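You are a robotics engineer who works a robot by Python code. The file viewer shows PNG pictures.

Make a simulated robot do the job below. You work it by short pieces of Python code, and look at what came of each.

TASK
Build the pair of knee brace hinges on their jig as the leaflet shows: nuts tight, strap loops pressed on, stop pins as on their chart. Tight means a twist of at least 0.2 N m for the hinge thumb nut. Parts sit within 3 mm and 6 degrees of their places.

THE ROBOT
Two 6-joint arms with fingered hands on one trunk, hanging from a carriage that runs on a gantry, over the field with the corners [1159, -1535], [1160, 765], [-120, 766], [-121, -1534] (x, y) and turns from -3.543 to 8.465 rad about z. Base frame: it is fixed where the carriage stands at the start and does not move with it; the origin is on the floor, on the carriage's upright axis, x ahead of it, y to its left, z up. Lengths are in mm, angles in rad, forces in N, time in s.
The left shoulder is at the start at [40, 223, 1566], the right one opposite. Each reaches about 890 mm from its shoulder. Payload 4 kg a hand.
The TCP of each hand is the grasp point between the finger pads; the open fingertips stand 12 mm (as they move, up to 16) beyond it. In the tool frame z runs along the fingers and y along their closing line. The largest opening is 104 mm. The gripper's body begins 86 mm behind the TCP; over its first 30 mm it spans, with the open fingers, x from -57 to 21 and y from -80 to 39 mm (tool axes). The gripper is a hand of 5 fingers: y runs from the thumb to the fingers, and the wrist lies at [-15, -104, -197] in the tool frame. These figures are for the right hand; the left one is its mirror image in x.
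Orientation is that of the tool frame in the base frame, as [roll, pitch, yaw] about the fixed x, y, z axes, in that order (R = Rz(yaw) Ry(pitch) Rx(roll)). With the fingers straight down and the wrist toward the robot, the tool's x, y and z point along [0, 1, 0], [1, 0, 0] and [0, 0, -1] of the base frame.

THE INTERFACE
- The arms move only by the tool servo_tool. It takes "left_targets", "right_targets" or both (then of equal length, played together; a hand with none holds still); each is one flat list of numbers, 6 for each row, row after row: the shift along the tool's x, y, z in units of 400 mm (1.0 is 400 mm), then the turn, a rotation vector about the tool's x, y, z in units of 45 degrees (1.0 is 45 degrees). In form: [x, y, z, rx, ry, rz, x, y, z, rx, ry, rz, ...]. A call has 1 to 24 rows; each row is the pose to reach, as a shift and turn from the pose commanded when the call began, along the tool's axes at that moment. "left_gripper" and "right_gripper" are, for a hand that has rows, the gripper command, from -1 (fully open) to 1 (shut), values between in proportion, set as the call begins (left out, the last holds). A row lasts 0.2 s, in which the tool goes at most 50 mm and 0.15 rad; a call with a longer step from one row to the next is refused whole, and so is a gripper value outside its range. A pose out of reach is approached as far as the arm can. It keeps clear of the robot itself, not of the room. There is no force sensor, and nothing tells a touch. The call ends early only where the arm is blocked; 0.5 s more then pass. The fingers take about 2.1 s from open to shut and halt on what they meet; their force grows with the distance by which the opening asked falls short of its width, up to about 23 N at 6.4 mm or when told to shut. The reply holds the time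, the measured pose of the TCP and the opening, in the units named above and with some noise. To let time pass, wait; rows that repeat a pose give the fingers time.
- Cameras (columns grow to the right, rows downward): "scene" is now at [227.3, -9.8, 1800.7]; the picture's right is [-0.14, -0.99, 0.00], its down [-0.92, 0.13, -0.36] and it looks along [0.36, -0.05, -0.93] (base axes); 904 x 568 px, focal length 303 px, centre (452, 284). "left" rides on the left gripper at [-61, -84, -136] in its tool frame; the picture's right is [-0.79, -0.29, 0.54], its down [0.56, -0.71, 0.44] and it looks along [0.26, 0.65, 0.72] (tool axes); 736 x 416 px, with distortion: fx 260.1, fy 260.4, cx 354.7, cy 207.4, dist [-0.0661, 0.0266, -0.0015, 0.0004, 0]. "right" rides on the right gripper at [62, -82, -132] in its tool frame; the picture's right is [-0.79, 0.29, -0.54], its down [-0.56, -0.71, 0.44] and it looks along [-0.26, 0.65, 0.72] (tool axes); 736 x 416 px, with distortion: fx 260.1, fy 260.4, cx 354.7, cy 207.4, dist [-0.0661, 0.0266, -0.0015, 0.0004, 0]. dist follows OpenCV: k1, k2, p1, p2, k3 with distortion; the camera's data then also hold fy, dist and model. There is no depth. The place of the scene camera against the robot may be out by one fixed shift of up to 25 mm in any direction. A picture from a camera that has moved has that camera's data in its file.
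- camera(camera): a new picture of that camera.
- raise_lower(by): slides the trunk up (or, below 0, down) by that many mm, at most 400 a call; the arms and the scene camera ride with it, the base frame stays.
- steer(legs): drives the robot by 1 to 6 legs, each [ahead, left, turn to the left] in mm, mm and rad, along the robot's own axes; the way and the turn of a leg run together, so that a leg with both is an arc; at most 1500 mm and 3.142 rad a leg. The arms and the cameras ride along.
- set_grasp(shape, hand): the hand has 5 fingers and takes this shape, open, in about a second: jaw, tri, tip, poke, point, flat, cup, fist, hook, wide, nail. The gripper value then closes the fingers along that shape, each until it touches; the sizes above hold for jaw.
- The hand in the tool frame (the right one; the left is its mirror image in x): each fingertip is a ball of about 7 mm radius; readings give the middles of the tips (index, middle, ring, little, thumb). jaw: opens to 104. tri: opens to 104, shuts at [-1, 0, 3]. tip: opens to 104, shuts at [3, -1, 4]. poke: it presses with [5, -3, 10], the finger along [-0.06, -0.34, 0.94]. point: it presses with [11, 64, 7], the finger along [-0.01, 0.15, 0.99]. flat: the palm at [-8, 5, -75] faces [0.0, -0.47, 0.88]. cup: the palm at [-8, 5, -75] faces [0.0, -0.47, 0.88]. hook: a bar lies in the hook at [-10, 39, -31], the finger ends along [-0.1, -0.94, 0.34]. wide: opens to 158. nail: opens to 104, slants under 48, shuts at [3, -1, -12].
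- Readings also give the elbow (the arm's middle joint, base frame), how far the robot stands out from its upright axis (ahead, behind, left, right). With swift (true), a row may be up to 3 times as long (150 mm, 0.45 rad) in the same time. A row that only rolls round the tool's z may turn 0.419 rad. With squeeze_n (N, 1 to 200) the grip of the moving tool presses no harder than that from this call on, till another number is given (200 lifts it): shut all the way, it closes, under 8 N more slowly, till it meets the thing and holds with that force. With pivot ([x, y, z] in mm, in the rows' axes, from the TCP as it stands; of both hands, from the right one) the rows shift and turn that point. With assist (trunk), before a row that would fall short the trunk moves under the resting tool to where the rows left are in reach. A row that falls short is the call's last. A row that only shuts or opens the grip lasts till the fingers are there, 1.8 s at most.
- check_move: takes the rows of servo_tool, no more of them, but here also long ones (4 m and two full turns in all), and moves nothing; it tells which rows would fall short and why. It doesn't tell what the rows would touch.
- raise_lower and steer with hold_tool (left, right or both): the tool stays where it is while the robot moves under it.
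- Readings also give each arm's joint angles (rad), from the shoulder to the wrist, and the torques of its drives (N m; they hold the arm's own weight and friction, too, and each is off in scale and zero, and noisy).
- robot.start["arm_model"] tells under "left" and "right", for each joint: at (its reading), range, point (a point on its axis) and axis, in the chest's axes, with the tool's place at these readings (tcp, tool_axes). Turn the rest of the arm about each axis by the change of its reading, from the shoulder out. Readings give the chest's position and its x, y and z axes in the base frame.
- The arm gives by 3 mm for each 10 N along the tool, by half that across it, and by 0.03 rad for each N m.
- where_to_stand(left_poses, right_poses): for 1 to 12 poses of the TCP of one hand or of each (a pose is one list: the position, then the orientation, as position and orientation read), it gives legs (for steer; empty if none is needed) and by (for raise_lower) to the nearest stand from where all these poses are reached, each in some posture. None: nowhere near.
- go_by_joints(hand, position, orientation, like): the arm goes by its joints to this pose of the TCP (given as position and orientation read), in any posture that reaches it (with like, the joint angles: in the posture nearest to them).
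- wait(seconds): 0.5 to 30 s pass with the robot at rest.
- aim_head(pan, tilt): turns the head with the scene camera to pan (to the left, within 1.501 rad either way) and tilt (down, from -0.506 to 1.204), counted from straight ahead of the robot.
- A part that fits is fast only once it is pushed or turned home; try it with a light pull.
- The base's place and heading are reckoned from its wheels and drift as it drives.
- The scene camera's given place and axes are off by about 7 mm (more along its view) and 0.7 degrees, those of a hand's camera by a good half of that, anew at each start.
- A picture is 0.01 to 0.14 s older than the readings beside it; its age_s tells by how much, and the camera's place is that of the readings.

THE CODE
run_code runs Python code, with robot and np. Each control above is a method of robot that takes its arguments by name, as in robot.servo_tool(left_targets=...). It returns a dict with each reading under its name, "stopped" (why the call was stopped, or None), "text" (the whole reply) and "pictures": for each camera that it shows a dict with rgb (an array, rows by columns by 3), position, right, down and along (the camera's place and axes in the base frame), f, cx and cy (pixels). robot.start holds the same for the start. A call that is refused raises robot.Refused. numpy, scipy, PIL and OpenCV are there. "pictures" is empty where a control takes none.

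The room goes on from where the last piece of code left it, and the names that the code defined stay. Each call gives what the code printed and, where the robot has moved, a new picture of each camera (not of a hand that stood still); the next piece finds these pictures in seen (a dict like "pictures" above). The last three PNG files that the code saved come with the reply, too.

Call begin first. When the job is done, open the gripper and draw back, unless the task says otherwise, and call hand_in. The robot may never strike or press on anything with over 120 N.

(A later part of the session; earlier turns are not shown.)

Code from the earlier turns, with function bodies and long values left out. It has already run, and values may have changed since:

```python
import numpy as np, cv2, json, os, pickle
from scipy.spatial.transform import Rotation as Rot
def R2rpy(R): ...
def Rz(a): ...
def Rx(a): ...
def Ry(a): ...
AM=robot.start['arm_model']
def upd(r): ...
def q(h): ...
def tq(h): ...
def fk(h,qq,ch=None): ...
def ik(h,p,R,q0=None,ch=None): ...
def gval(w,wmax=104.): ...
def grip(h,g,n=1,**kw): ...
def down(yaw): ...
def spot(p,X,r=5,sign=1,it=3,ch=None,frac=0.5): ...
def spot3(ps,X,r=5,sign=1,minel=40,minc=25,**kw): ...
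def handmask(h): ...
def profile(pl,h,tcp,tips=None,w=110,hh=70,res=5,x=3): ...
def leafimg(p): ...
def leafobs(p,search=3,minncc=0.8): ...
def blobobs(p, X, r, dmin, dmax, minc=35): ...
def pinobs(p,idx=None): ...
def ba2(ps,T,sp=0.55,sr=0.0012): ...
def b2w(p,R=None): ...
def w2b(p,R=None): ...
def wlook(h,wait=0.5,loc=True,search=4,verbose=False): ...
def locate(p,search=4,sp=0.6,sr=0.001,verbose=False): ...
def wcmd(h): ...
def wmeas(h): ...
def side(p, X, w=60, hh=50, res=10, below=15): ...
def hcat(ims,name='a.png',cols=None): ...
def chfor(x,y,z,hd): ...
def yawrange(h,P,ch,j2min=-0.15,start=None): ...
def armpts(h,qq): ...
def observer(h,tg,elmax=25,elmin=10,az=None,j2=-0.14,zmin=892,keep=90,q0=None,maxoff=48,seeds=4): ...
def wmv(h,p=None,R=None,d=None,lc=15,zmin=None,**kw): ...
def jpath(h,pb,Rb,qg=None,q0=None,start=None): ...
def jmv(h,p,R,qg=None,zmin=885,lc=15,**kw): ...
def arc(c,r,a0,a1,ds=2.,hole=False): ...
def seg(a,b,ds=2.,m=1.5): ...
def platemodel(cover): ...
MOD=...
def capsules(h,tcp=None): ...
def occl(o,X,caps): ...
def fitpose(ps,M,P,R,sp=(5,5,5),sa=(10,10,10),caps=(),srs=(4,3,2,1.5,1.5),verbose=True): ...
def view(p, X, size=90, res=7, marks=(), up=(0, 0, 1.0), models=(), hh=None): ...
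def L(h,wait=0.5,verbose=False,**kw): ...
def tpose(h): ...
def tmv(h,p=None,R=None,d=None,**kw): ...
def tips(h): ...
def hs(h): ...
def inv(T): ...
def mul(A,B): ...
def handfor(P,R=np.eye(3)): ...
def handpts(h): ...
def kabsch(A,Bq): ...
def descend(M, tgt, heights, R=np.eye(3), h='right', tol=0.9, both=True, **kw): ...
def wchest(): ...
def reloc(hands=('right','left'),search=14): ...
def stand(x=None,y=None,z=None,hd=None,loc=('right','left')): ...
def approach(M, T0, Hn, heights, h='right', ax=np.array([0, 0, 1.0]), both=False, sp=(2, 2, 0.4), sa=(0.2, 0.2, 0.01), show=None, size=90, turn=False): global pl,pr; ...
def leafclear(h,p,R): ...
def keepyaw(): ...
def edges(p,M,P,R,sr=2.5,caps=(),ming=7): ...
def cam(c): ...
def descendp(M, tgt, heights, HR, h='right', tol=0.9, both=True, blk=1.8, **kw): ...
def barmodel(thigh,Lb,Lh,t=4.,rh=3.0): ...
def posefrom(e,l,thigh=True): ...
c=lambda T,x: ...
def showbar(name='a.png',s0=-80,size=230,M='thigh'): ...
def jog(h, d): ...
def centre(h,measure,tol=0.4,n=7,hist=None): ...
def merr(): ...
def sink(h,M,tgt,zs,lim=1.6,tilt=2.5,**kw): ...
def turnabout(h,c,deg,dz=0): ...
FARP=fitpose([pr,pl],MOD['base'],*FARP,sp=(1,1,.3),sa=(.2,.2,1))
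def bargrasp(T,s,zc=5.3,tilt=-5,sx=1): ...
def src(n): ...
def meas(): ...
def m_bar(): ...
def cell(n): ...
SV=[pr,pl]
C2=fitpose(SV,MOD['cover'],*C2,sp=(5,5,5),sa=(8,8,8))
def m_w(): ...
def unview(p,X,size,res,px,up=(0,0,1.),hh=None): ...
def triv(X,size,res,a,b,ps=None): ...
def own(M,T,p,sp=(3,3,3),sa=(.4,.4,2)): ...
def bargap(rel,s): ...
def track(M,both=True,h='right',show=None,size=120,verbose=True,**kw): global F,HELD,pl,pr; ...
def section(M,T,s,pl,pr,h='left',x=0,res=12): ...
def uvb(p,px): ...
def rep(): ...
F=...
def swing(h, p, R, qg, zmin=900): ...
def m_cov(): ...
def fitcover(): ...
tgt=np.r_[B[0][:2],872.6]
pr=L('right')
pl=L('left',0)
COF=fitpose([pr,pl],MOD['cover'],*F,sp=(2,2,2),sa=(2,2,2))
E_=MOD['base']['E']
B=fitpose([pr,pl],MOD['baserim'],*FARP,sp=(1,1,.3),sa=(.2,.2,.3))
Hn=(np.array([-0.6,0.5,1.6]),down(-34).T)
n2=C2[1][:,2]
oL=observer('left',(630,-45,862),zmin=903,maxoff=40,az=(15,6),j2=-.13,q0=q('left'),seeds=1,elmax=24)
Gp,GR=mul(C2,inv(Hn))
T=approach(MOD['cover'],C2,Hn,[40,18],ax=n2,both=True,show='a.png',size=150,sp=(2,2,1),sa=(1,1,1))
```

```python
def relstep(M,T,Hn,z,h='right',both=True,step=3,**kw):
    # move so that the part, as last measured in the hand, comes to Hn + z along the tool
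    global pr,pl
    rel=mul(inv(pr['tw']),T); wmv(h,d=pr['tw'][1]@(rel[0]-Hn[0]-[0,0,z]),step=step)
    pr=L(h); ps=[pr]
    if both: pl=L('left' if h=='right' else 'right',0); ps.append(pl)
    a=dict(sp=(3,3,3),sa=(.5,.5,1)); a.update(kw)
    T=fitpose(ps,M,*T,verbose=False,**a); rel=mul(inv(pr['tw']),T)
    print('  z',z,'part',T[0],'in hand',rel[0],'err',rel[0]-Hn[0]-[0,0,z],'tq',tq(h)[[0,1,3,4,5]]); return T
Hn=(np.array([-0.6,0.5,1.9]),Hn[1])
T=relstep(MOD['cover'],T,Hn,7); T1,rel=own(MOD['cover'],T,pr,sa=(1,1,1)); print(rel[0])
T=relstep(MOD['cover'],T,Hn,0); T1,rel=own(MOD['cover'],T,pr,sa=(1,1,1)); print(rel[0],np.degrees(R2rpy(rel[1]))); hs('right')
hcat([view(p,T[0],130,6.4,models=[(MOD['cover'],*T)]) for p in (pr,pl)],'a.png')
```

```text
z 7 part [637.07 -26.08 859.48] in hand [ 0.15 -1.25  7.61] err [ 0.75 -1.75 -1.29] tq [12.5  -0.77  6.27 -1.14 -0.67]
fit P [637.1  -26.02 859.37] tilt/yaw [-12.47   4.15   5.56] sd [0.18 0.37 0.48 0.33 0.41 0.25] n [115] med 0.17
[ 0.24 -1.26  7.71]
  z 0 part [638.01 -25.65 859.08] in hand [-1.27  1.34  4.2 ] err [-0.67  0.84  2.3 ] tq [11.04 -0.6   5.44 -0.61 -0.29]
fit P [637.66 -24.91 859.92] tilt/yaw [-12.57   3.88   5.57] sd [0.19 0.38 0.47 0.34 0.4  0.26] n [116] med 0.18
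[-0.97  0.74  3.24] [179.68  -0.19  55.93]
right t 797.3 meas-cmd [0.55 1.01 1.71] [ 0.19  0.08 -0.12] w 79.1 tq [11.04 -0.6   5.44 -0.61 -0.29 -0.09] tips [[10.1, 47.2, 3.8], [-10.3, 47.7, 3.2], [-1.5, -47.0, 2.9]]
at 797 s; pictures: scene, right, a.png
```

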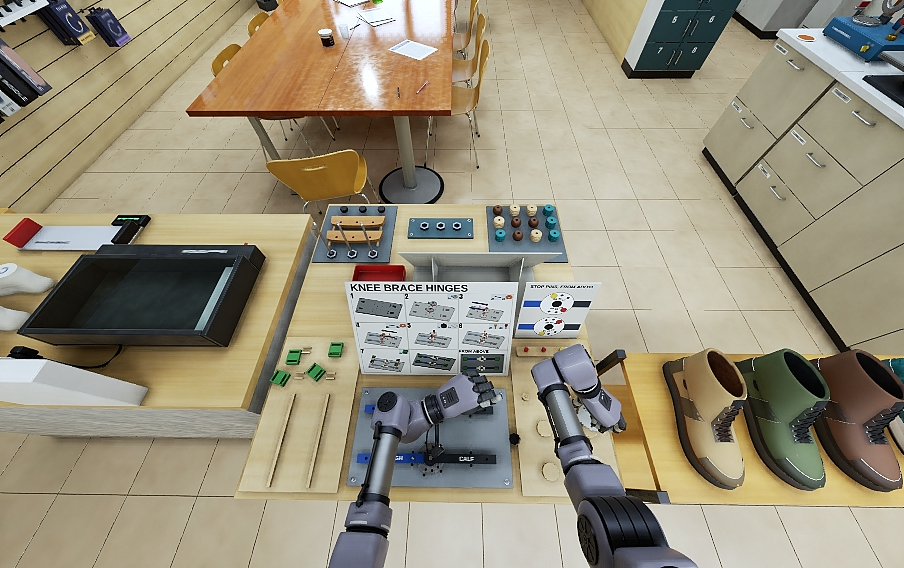

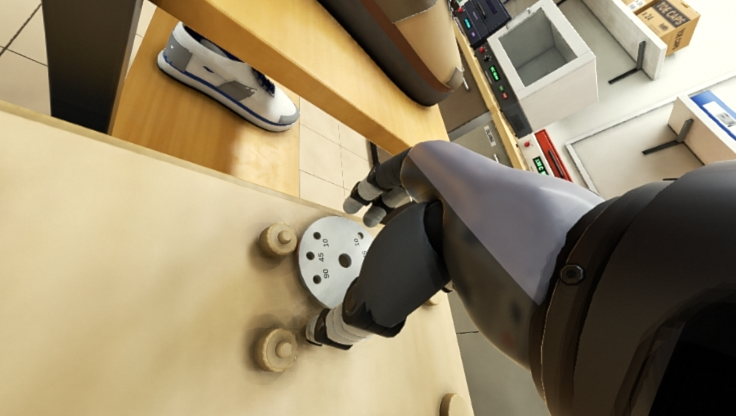

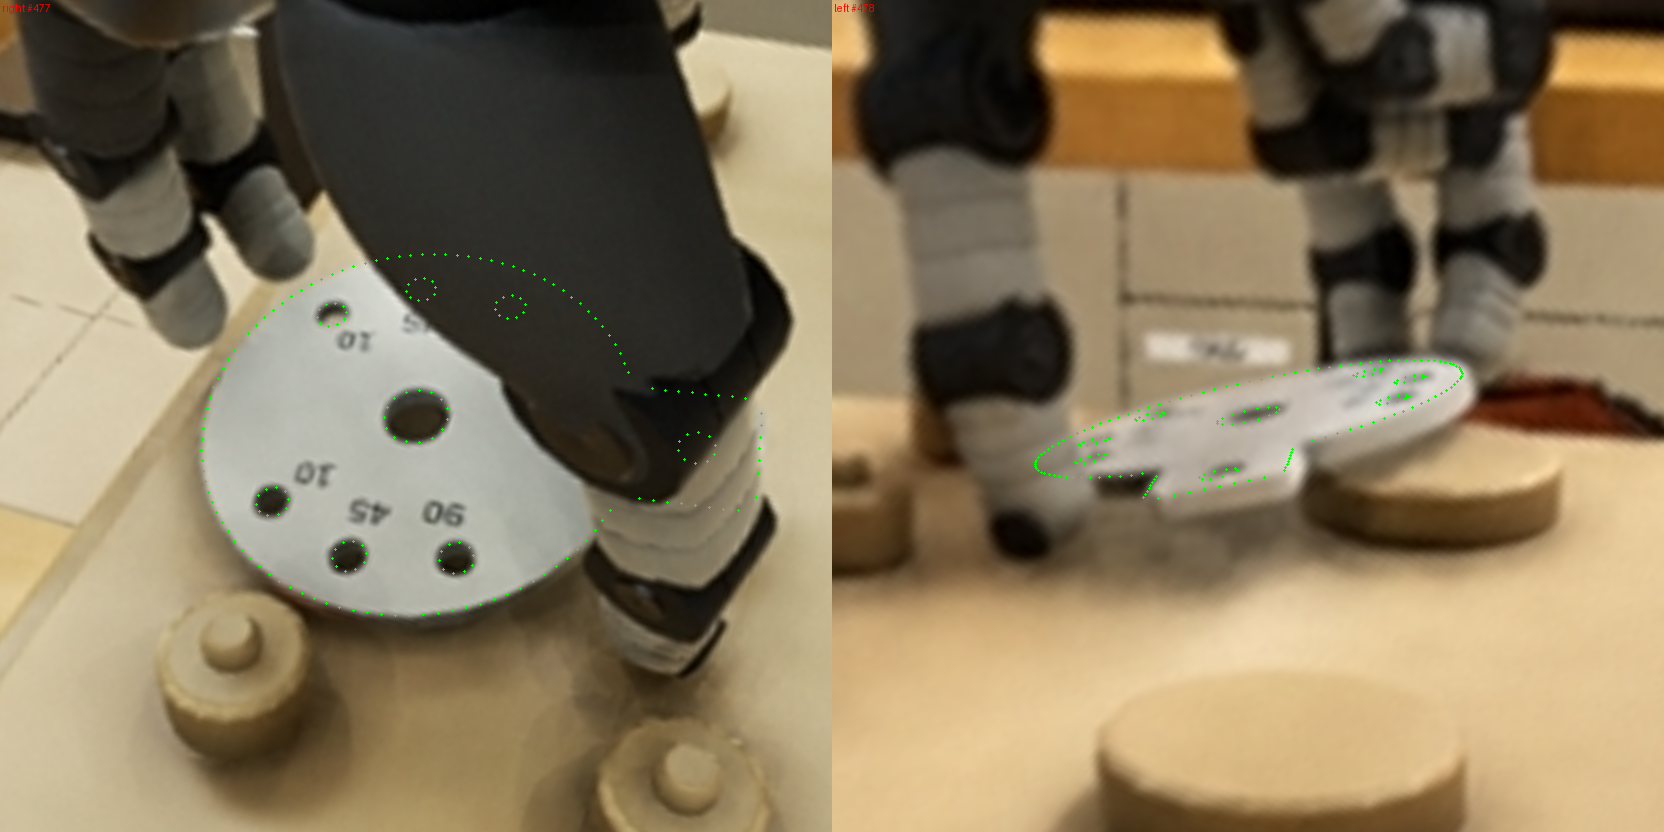

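```python
HELD=rel
grip('right',gval(70),squeeze_n=8); grip('right',gval(58),squeeze_n=8); upd(robot.wait(seconds=0.5))
track(MOD['cover'],both=False,sa=(3,3,3)); hs('right')
wmv('right',d=n2*8,step=2); track(MOD['cover'],sp=(3,3,3),sa=(5,5,5),srs=(6,4,3,2,1.5,1.5),show='a.png'); hs('right')
PAD4=fitpose([SV[0],SV[1],pl],MOD['pad'],[627,-55,857.3],np.eye(3),sp=(4,4,.5),sa=(.1,.1,.01),srs=(6,4,3,2,1.5))
```

```text
fit P [635.37 -23.7  859.  ] tilt/yaw [-12.93   2.19   4.89] sd [0.22 0.42 0.51 0.42 0.51 0.3 ] n [95] med 0.22
   held [0.09 0.19 3.09] off [-1.75  1.01  0.91] lm [0] w 61.1 tq [10.8   0.09  4.57 -0.97 -0.62 -0.04]
right t 800.5 meas-cmd [-1.75  1.01  0.91] [ 0.27  0.1  -0.07] w 61.1 tq [10.8   0.09  4.57 -0.97 -0.62 -0.04] tips [[9.4, 37.4, 3.4], [-10.0, 37.2, 4.3], [-1.1, -38.3, 3.2]]
fit P [635.71 -22.55 864.84] tilt/yaw [-11.19   5.53   2.69] sd [0.13 0.12 0.09 0.26 0.2  0.28] n [45, 115] med 0.54
   held [-1.4  -1.99  4.35] off [0.94 0.93 0.02] lm [0, 0] w 52.9 tq [12.46  0.14  6.02 -1.09 -0.64  0.01]
right t 802.3 meas-cmd [0.94 0.93 0.02] [ 0.16 -0.09 -0.25] w 52.9 tq [12.46  0.14  6.02 -1.09 -0.64  0.01] tips [[8.4, 34.2, 3.8], [-10.5, 33.6, 3.6], [1.6, -33.7, 2.8]]
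fit P [626.85 -54.35 856.18] tilt/yaw [-0.   -0.11  0.  ] sd [0.11 0.09 0.06 0.1  0.09 0.01] n [30, 40, 46] med 0.44
at 802 s; pictures: scene, right, a.png
```

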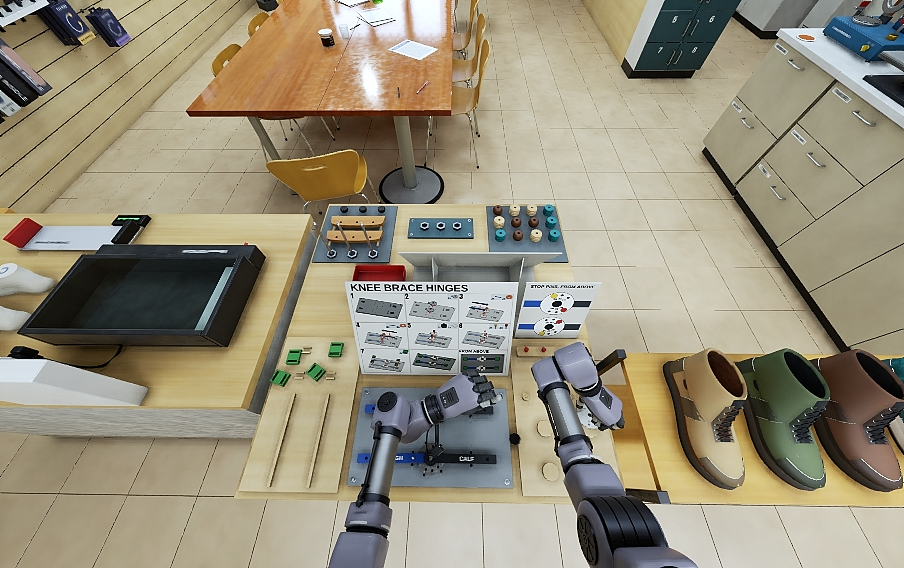

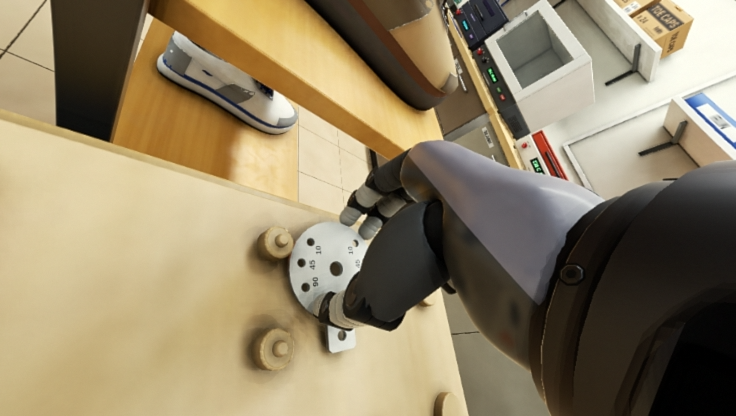

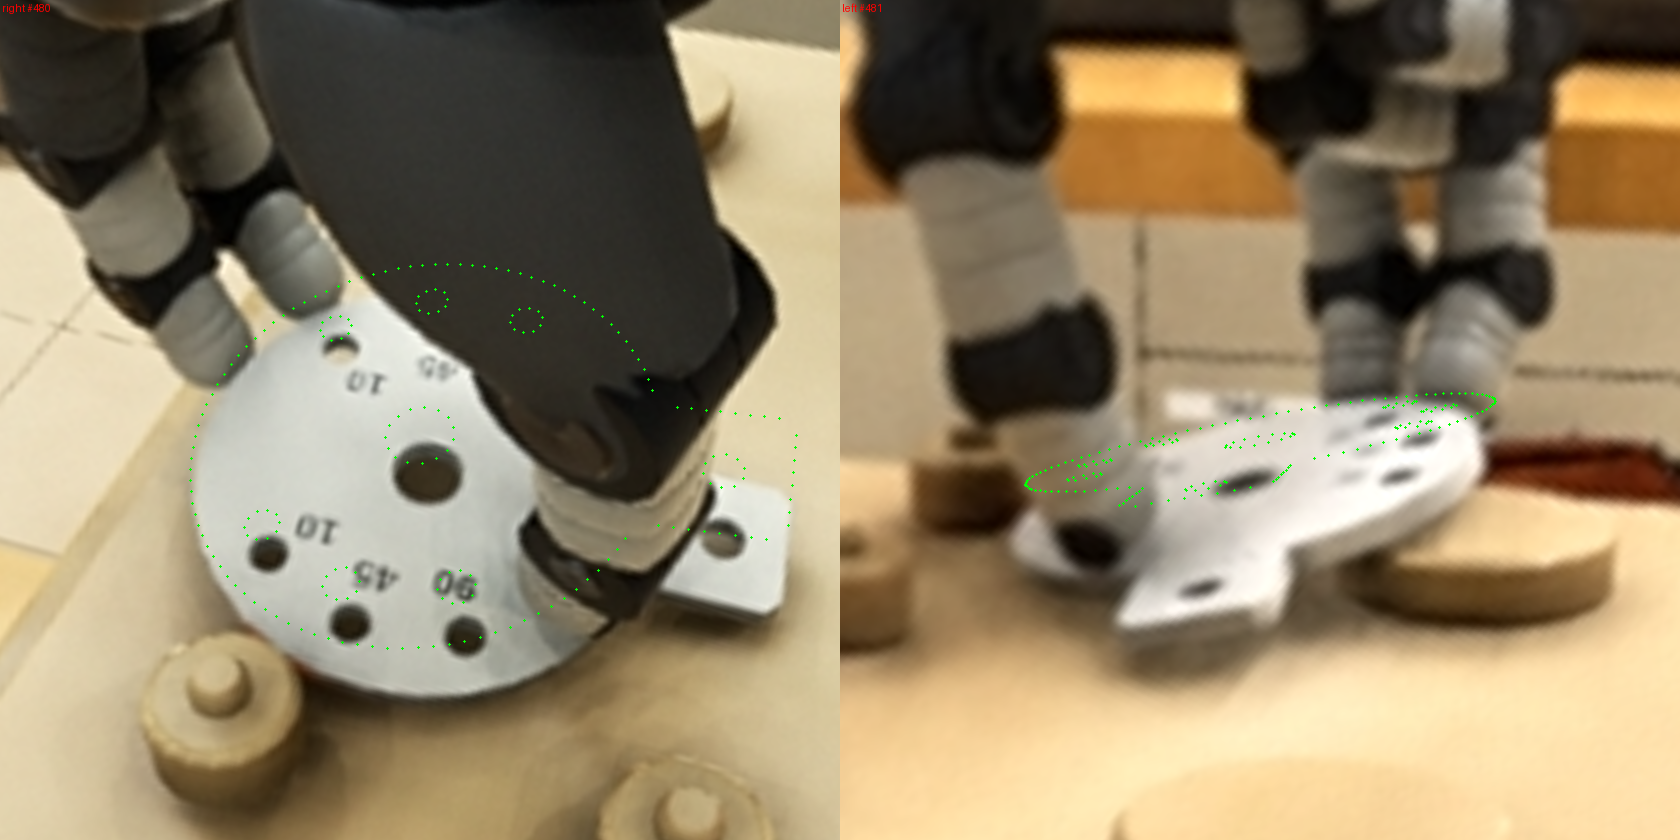

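```python
wmv('right',d=n2*12,step=3); grip('right',gval(80),n=3); wmv('right',d=n2*25,step=8)
pr=L('right',1.0); pl=L('left',0)
best=None
for rx,ry in [(-12.6,3.6),(-12,-8),(-12,-3)]:
    T_=fitpose([pr,pl],MOD['cover'],[635,-24,858],Rz(5)@Ry(ry)@Rx(rx),sp=(5,5,5),sa=(8,8,8),srs=(8,6,4,3,2,1.5,1.5))
hcat([view(p,[630,-25,858],150,5.6,models=[(MOD['cover'],*T_)]) for p in (pr,pl)],'a.png')
```

```text
fit P [633.52 -20.96 858.43] tilt/yaw [-12.06   0.7    3.53] sd [0.06 0.05 0.04 0.1  0.09 0.13] n [122, 246] med 0.16
fit P [633.72 -21.66 857.7 ] tilt/yaw [-11.22  -0.8    4.6 ] sd [0.06 0.06 0.06 0.14 0.15 0.14] n [124, 203] med 0.35
fit P [633.68 -21.57 857.92] tilt/yaw [-11.15  -0.39   4.78] sd [0.06 0.06 0.06 0.13 0.14 0.15] n [122, 204] med 0.34
at 807 s; pictures: scene, right, a.png
```

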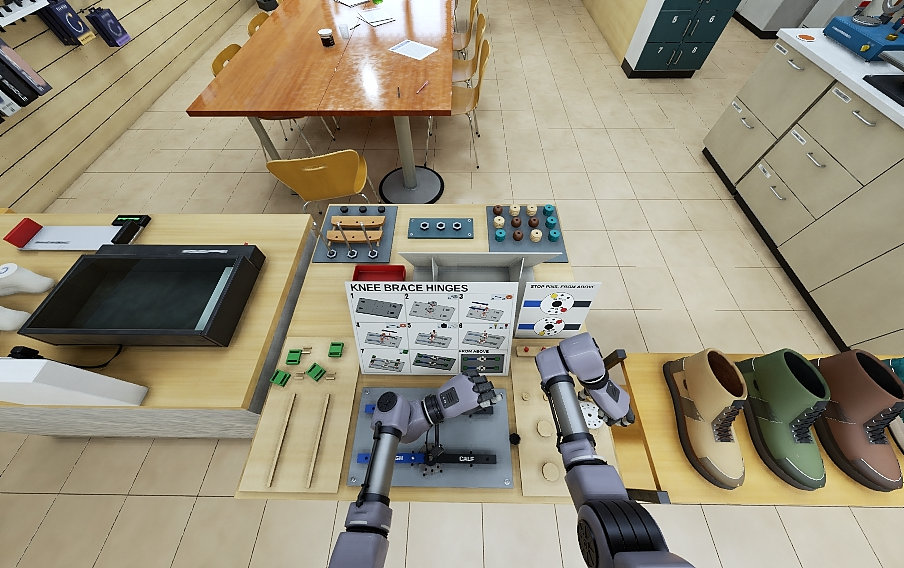

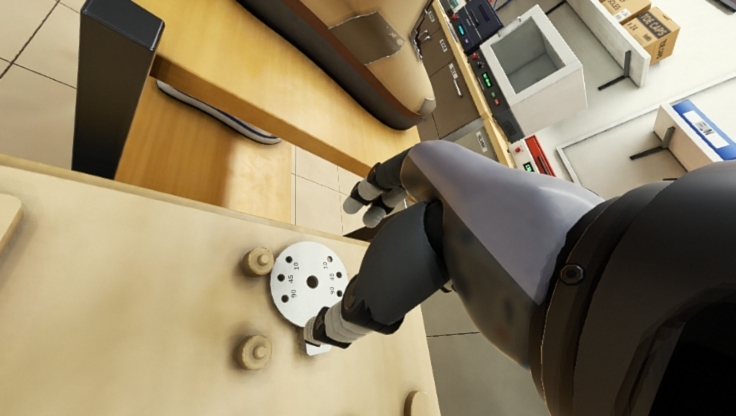

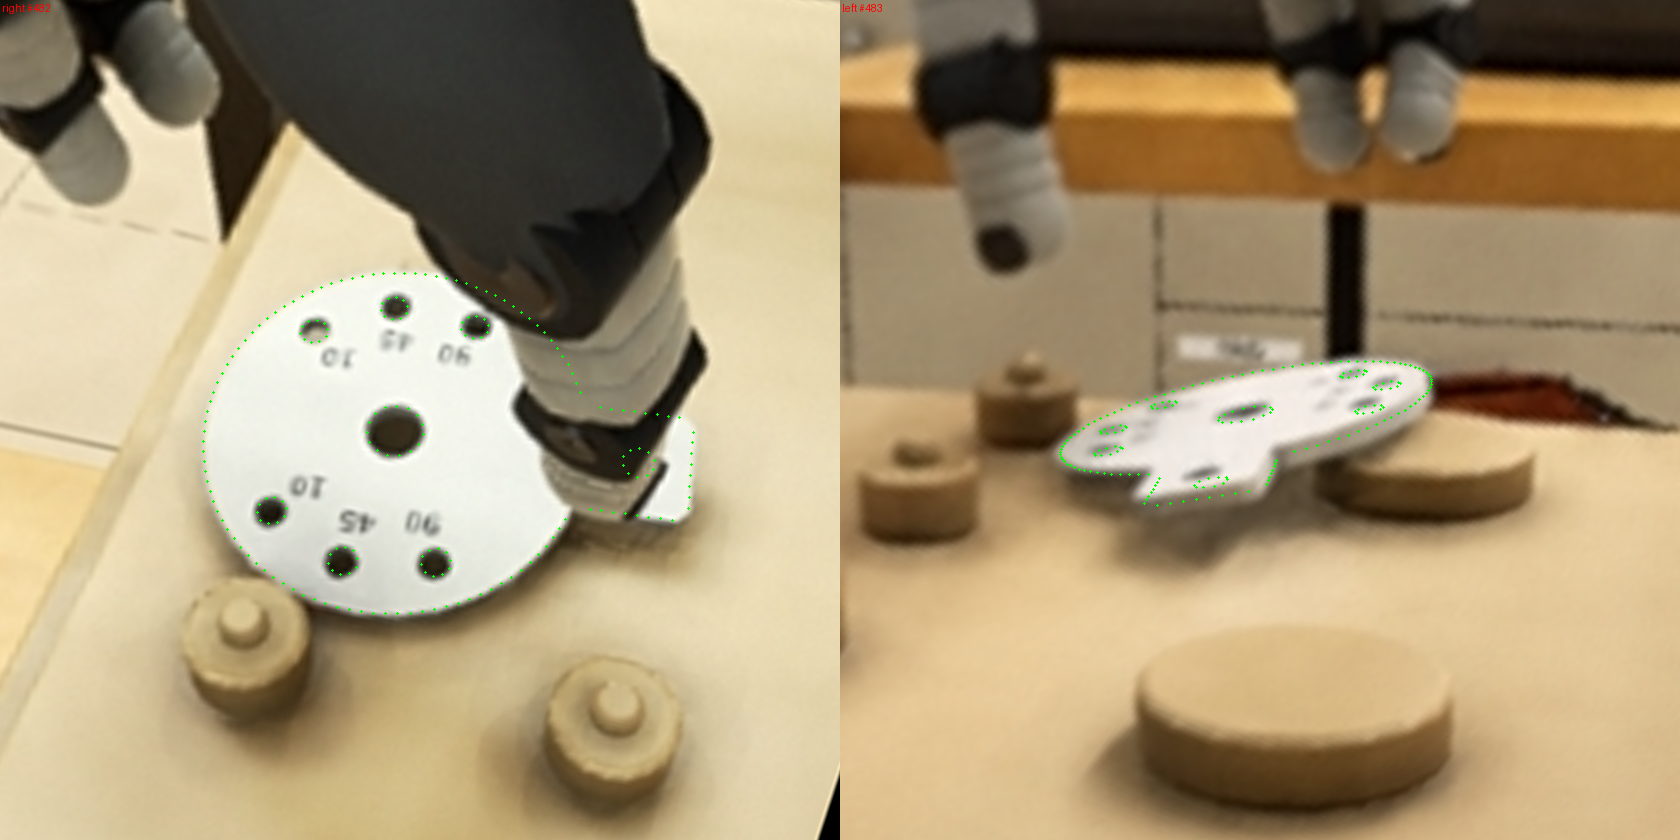

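```python
C2=fitpose([pr,pl],MOD['cover'],[633.5,-21,858.4],Rz(3.5)@Ry(.7)@Rx(-12.06),sp=(2,2,2),sa=(2,2,2))
wmv('right',[630,-30,935],down(30),step=30,astep=.14)
wmv('right',[630,-30,925],down(85),step=30,astep=.14)
upd(robot.set_grasp(shape='poke',hand='right')); upd(robot.wait(seconds=0.5)); print(tips('right'),q('right'))
HR=down(85); tp=tips('right')[0]
tmv('right',C2[0]+[0,0,7+18]-HR@tp,HR,step=10)
pr=L('right'); pl=L('left',0); C2=fitpose([pr,pl],MOD['cover'],*C2,sp=(2,2,2),sa=(1,1,1))
tw_=pr['tw'][0]+pr['tw'][1]@tips('right')[0]; print(tw_,tw_-C2[0])
hcat([view(p,C2[0]+[0,0,12],110,7.6,models=[(MOD['cover'],*C2)],marks=[tw_]) for p in (pr,pl)],'a.png')
```

```text
fit P [633.52 -20.96 858.43] tilt/yaw [-12.07   0.7    3.53] sd [0.06 0.05 0.04 0.1  0.09 0.13] n [122, 246] med 0.16
[[  5.4  -2.5   1.7]
 [ -9.6  -4.4 -47.4]
 [-26.   -6.8 -55.4]
 [-42.   -9.7 -60.4]
 [  7.   -5.2 -38.8]] [-0.29  0.15  0.    1.84  0.04 -0.9   0.16]
fit P [633.38 -21.61 858.85] tilt/yaw [-12.22   0.84   3.74] sd [0.06 0.05 0.05 0.1  0.09 0.1 ] n [161, 246] med 0.24
[634.26 -18.91 881.73] [ 0.89  2.7  22.88]
at 815 s; pictures: scene, right, a.png
```

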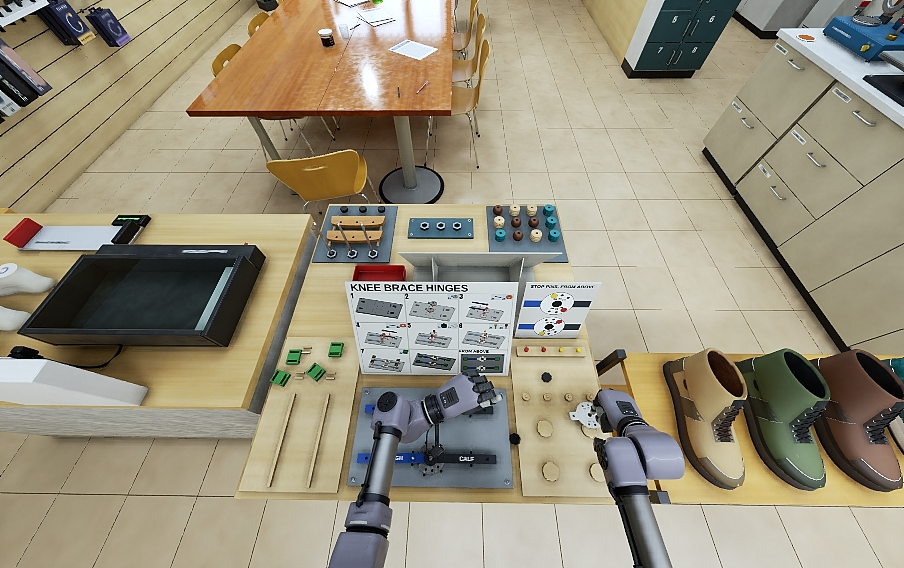

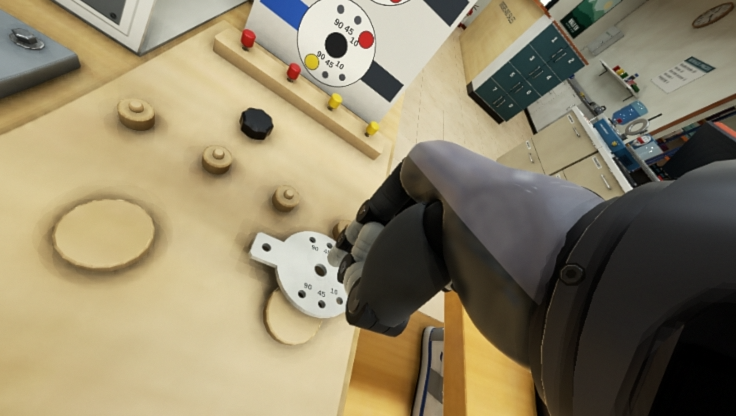

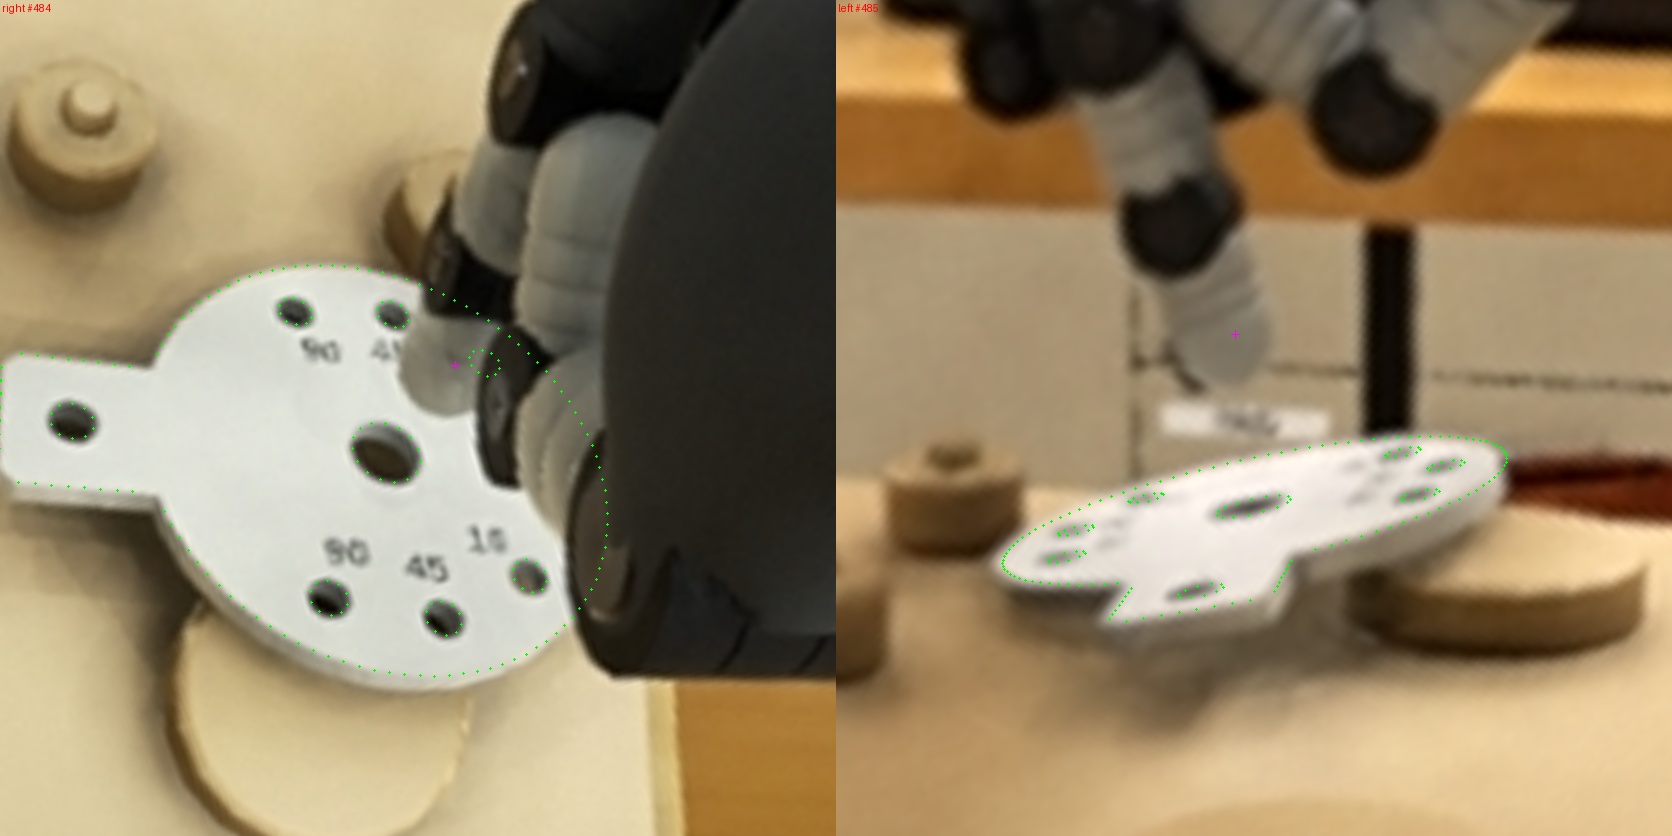

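```python
def tqm(h,n=4):
    a=[]
    for _ in range(n): upd(robot.wait(seconds=0.5)); a.append(tq(h))
    return np.mean(a,0)[[0,1,3,4,5,6]]
def jac(h):
    qq=np.array(q(h),float); J=[]; p0,R0=fk(h,qq)
    for j in (0,1,3,4,5,6):
        d=qq.copy(); d[j]+=1e-4; p1,R1=fk(h,d); J.append(np.r_[(p1-p0)/1e-4/1000,Rot.from_matrix(R1@R0.T).as_rotvec()/1e-4])
    return np.array(J)
wmv('right',d=[-0.9,-2.3,-13],step=3); t0=tqm('right'); J=jac('right'); print(J[:,2],t0)
def fz(h,t0,n=2):
    dt=tqm(h,n)-t0; J=jac(h); w=1/np.array([.3,.3,.2,.04,.04,.04]); f=np.linalg.lstsq(J[:,:3]*w[:,None],-dt*w,rcond=None)[0]; return f,dt
for k in range(5):
    wmv('right',d=[0,0,-1.4]); f,dt=fz('right',t0); pr=L('right',0); tw_=pr['tw'][0]+pr['tw'][1]@tips('right')[0]; print(k,tw_-C2[0],'force',f,dt)
    if f[2]>2: break
pl=L('left',0)
hcat([view(p,C2[0]+[0,0,5],110,7.6,marks=[tw_]) for p in (pr,pl)],'a.png')
```

```text
[ 0.36  0.1   0.4  -0.06  0.11  0.01] [ 4.77  3.31  7.58 -0.8   0.59 -0.07]
0 [-0.32  1.5   8.48] force [ 0.19  0.54 -0.76] [ 0.03 -0.4   0.14 -0.02 -0.03 -0.02]
1 [-1.02  1.6   6.48] force [ 0.16  0.3  -0.26] [-0.   -0.27  0.02  0.01 -0.03 -0.01]
2 [-1.32  0.    6.68] force [ 0.12 -0.09  0.33] [ 0.09 -0.32 -0.12  0.03 -0.02 -0.01]
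3 [-1.02  0.41  3.98] force [0.27 0.63 1.84] [-0.94 -0.56 -0.93  0.14 -0.32 -0.01]
4 [-0.92  1.14  4.48] force [0.15 0.7  2.77] [-1.27 -0.71 -1.31  0.17 -0.43 -0.05]
at 826 s; pictures: scene, right, a.png
```

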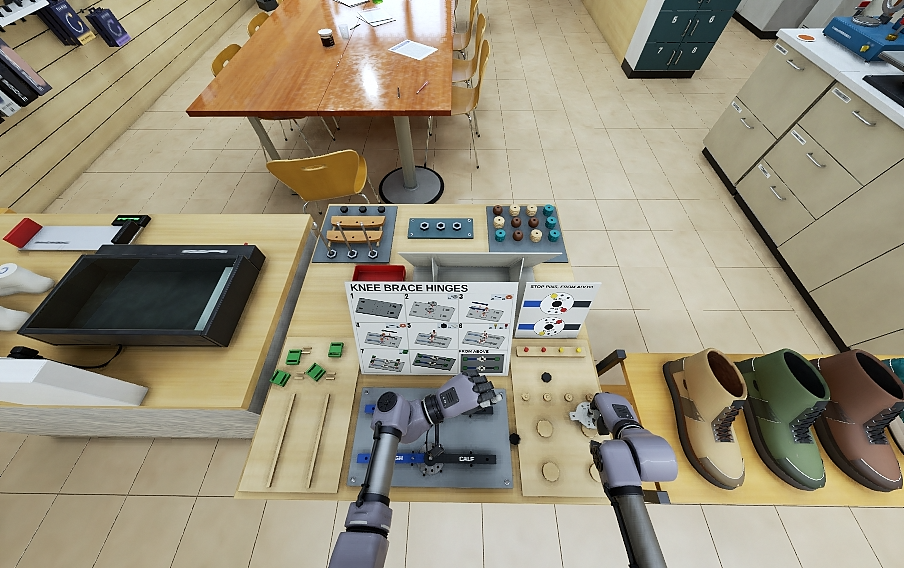

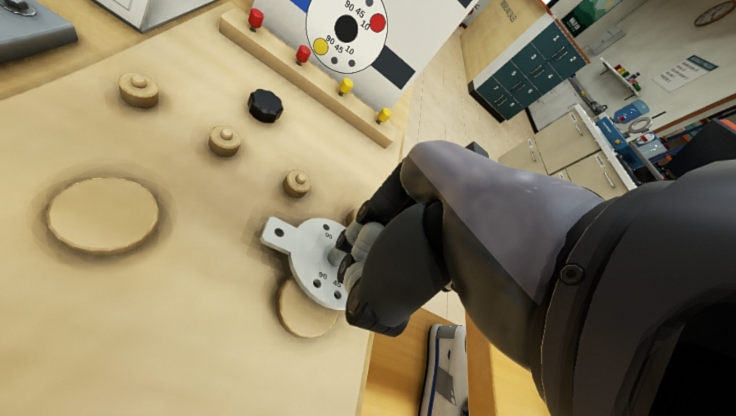

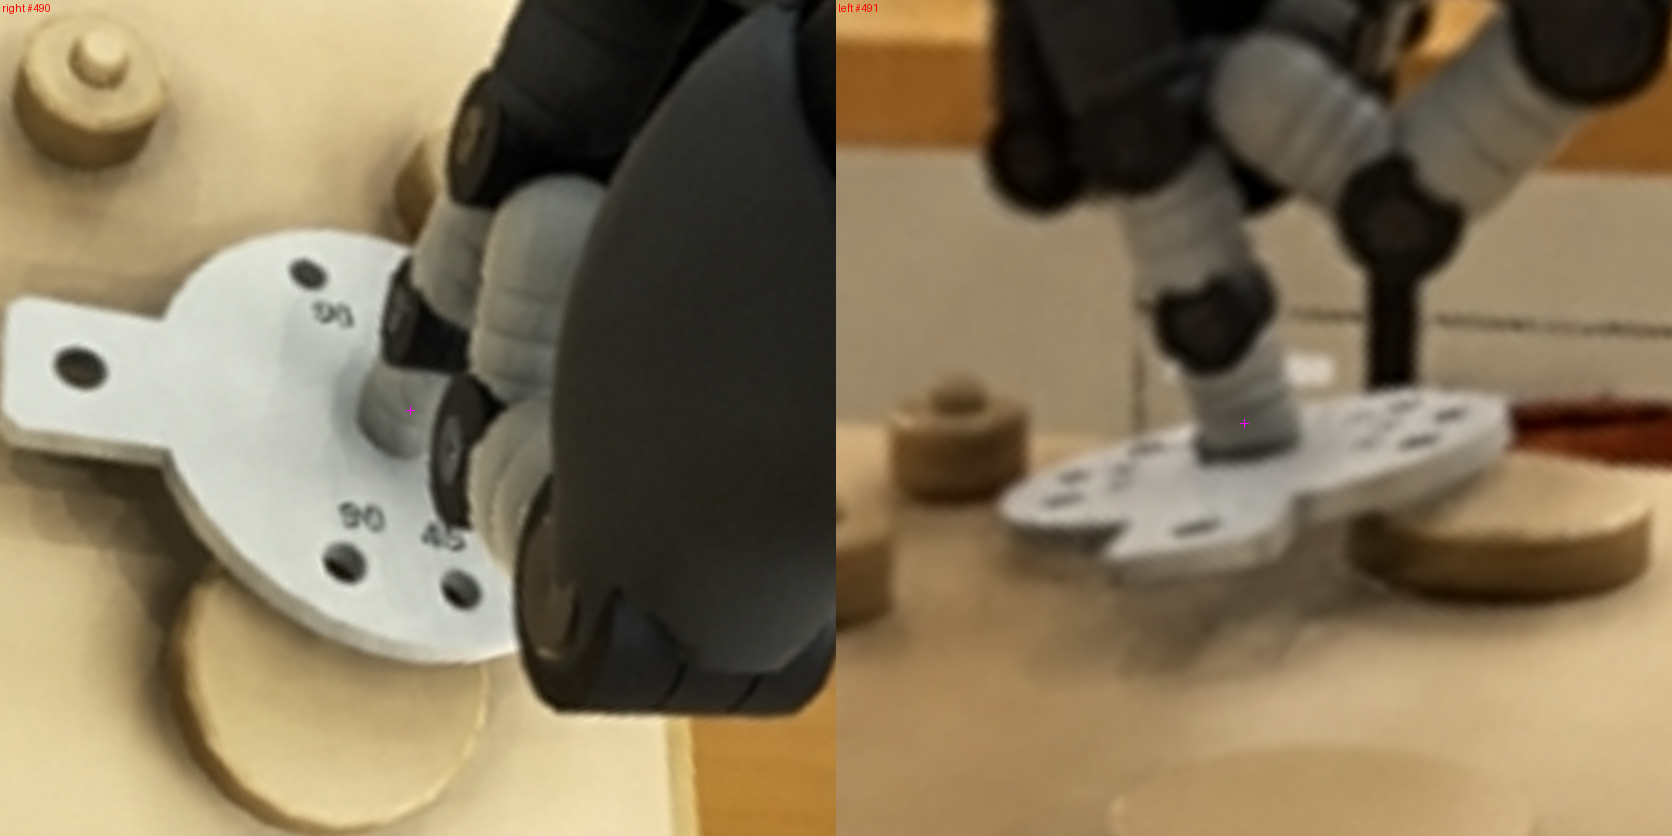

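```python
u_=np.r_[(PAD4[0]-C2[0])[:2],0]; dist=np.linalg.norm(u_); u_/=dist; print(dist,u_)
wmv('right',d=u_*8+[0,0,0.9],step=1.5); print(fz('right',t0,1)[0])
wmv('right',d=u_*9+[0,0,1.6],step=1.5); print(fz('right',t0,1)[0])
pr=L('right',0); pl=L('left',0); tw_=pr['tw'][0]+pr['tw'][1]@tips('right')[0]; print(tw_)
hcat([view(p,C2[0]+u_*17+[0,0,5],110,7.6,marks=[tw_]) for p in (pr,pl)],'a.png')
```

```text
33.386388526512285 [-0.2  -0.98  0.  ]
[-0.13  1.79  2.63]
[0.24 0.56 2.17]
[627.99 -37.29 864.94]
at 831 s; pictures: scene, right, a.png
```

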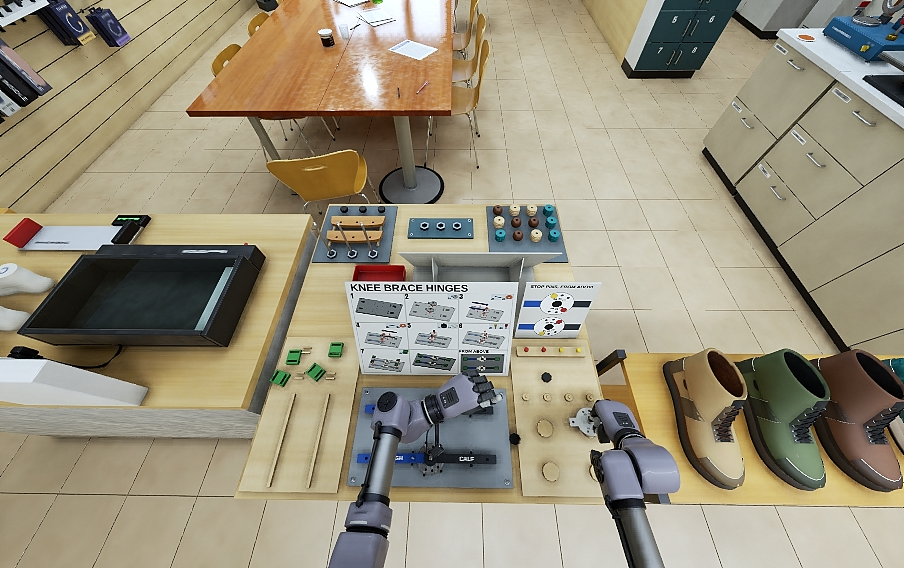

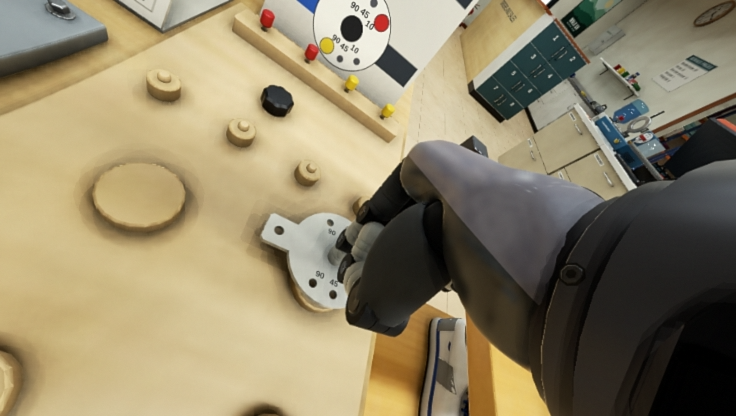

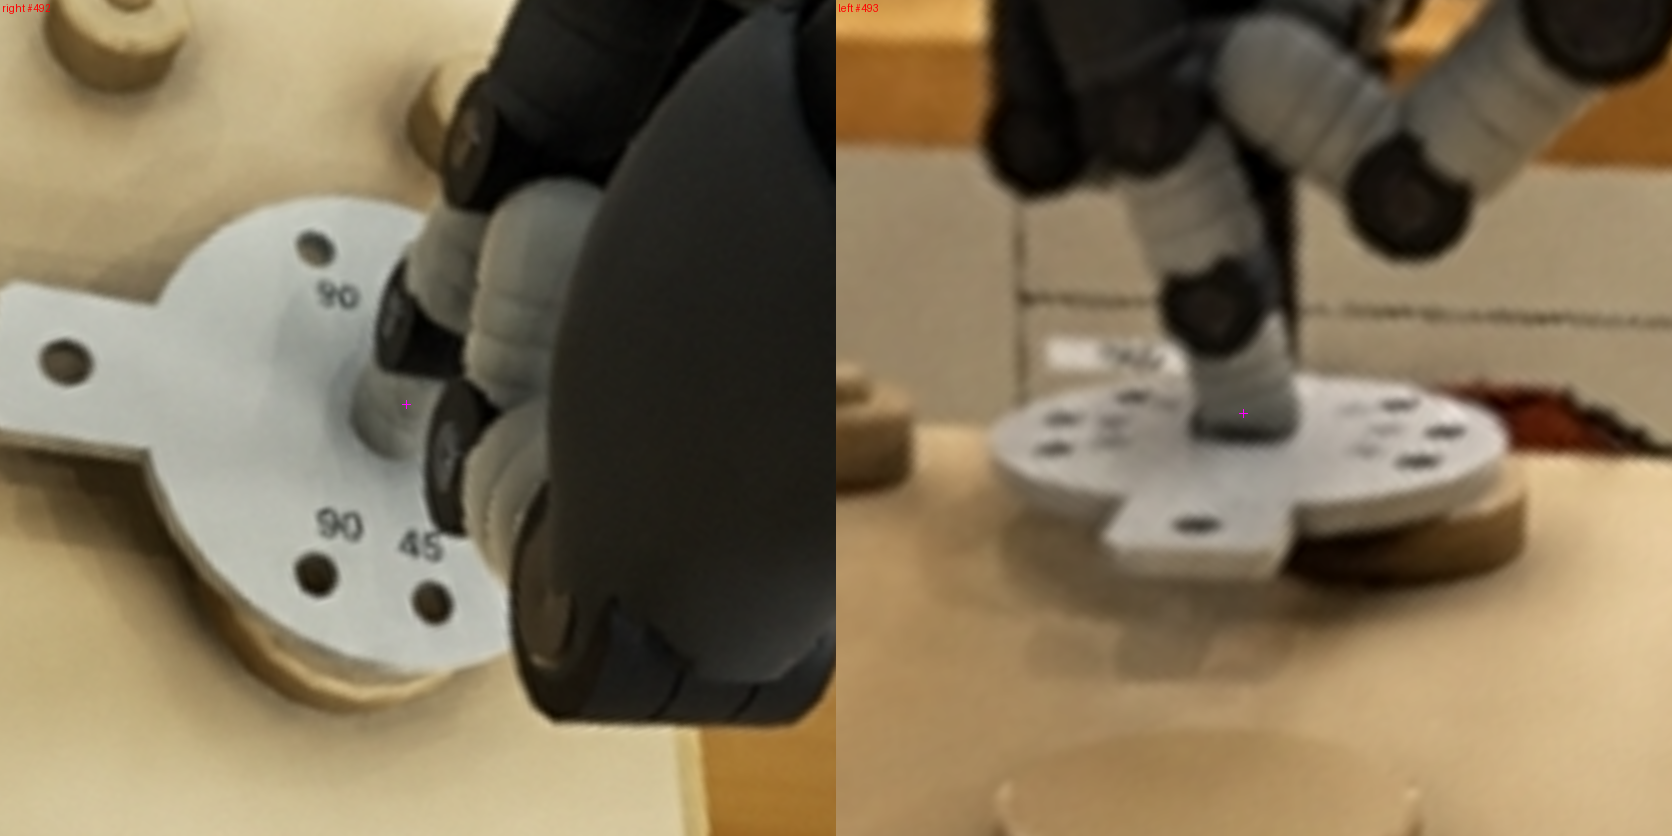

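```python
wmv('right',d=[-0.8,-16,0],step=2); wmv('right',d=[0,0,55],step=8)
upd(robot.set_grasp(shape='tri',hand='right')); grip('right',gval(80))
pr=L('right'); pl=L('left',0)
C2=fitpose([pr,pl],MOD['cover'],[627,-54,861.2],Rz(2),sp=(4,4,1),sa=(.5,.5,6),srs=(8,6,4,3,2,1.5,1.5))
C2=(C2[0],Rz(np.degrees(R2rpy(C2[1])[2])))
Hn=(np.array([-0.6,0.7,0.5]),down(120).T)
T=approach(MOD['cover'],C2,Hn,[40,18],both=True,sp=(2,2,.6),sa=(.2,.2,1))
T=relstep(MOD['cover'],T,Hn,6); T1,rel=own(MOD['cover'],T,pr,sa=(.4,.4,1)); print(rel[0])
hcat([view(p,T[0],130,6.4,models=[(MOD['cover'],*T)]) for p in (pr,pl)],'a.png')
```

```text
fit P [627.07 -53.03 860.31] tilt/yaw [ 0.79 -0.28  1.11] sd [0.07 0.06 0.05 0.12 0.08 0.15] n [158, 230] med 0.29
  z 40 part [626.45 -53.85 860.37] [ 0.3  -0.02  1.03] in hand [ 0.34  1.17 38.91] err [ 0.94  0.47 -1.59] off [-0.68 -0.93 -0.46] lm 8 tq [3.62 7.31 0.48]
  z 18 part [627.42 -53.89 860.1 ] [ 0.36 -0.    1.2 ] in hand [-1.34  0.21 19.12] err [-0.74 -0.49  0.62] off [-0.59 -0.92 -0.11] lm 4 tq [3.87 7.48 0.41]
  z 6 part [625.54 -54.19 860.55] in hand [0.03 1.34 5.48] err [ 0.63  0.64 -1.02] tq [ 4.1   5.3   7.34 -0.33  0.39]
fit P [625.65 -54.56 861.2 ] tilt/yaw [0.1  0.09 1.33] sd [0.06 0.21 0.34 0.2  0.25 0.15] n [163] med 0.13
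[0.13 0.97 4.83]
at 843 s; pictures: scene, right, a.png
```

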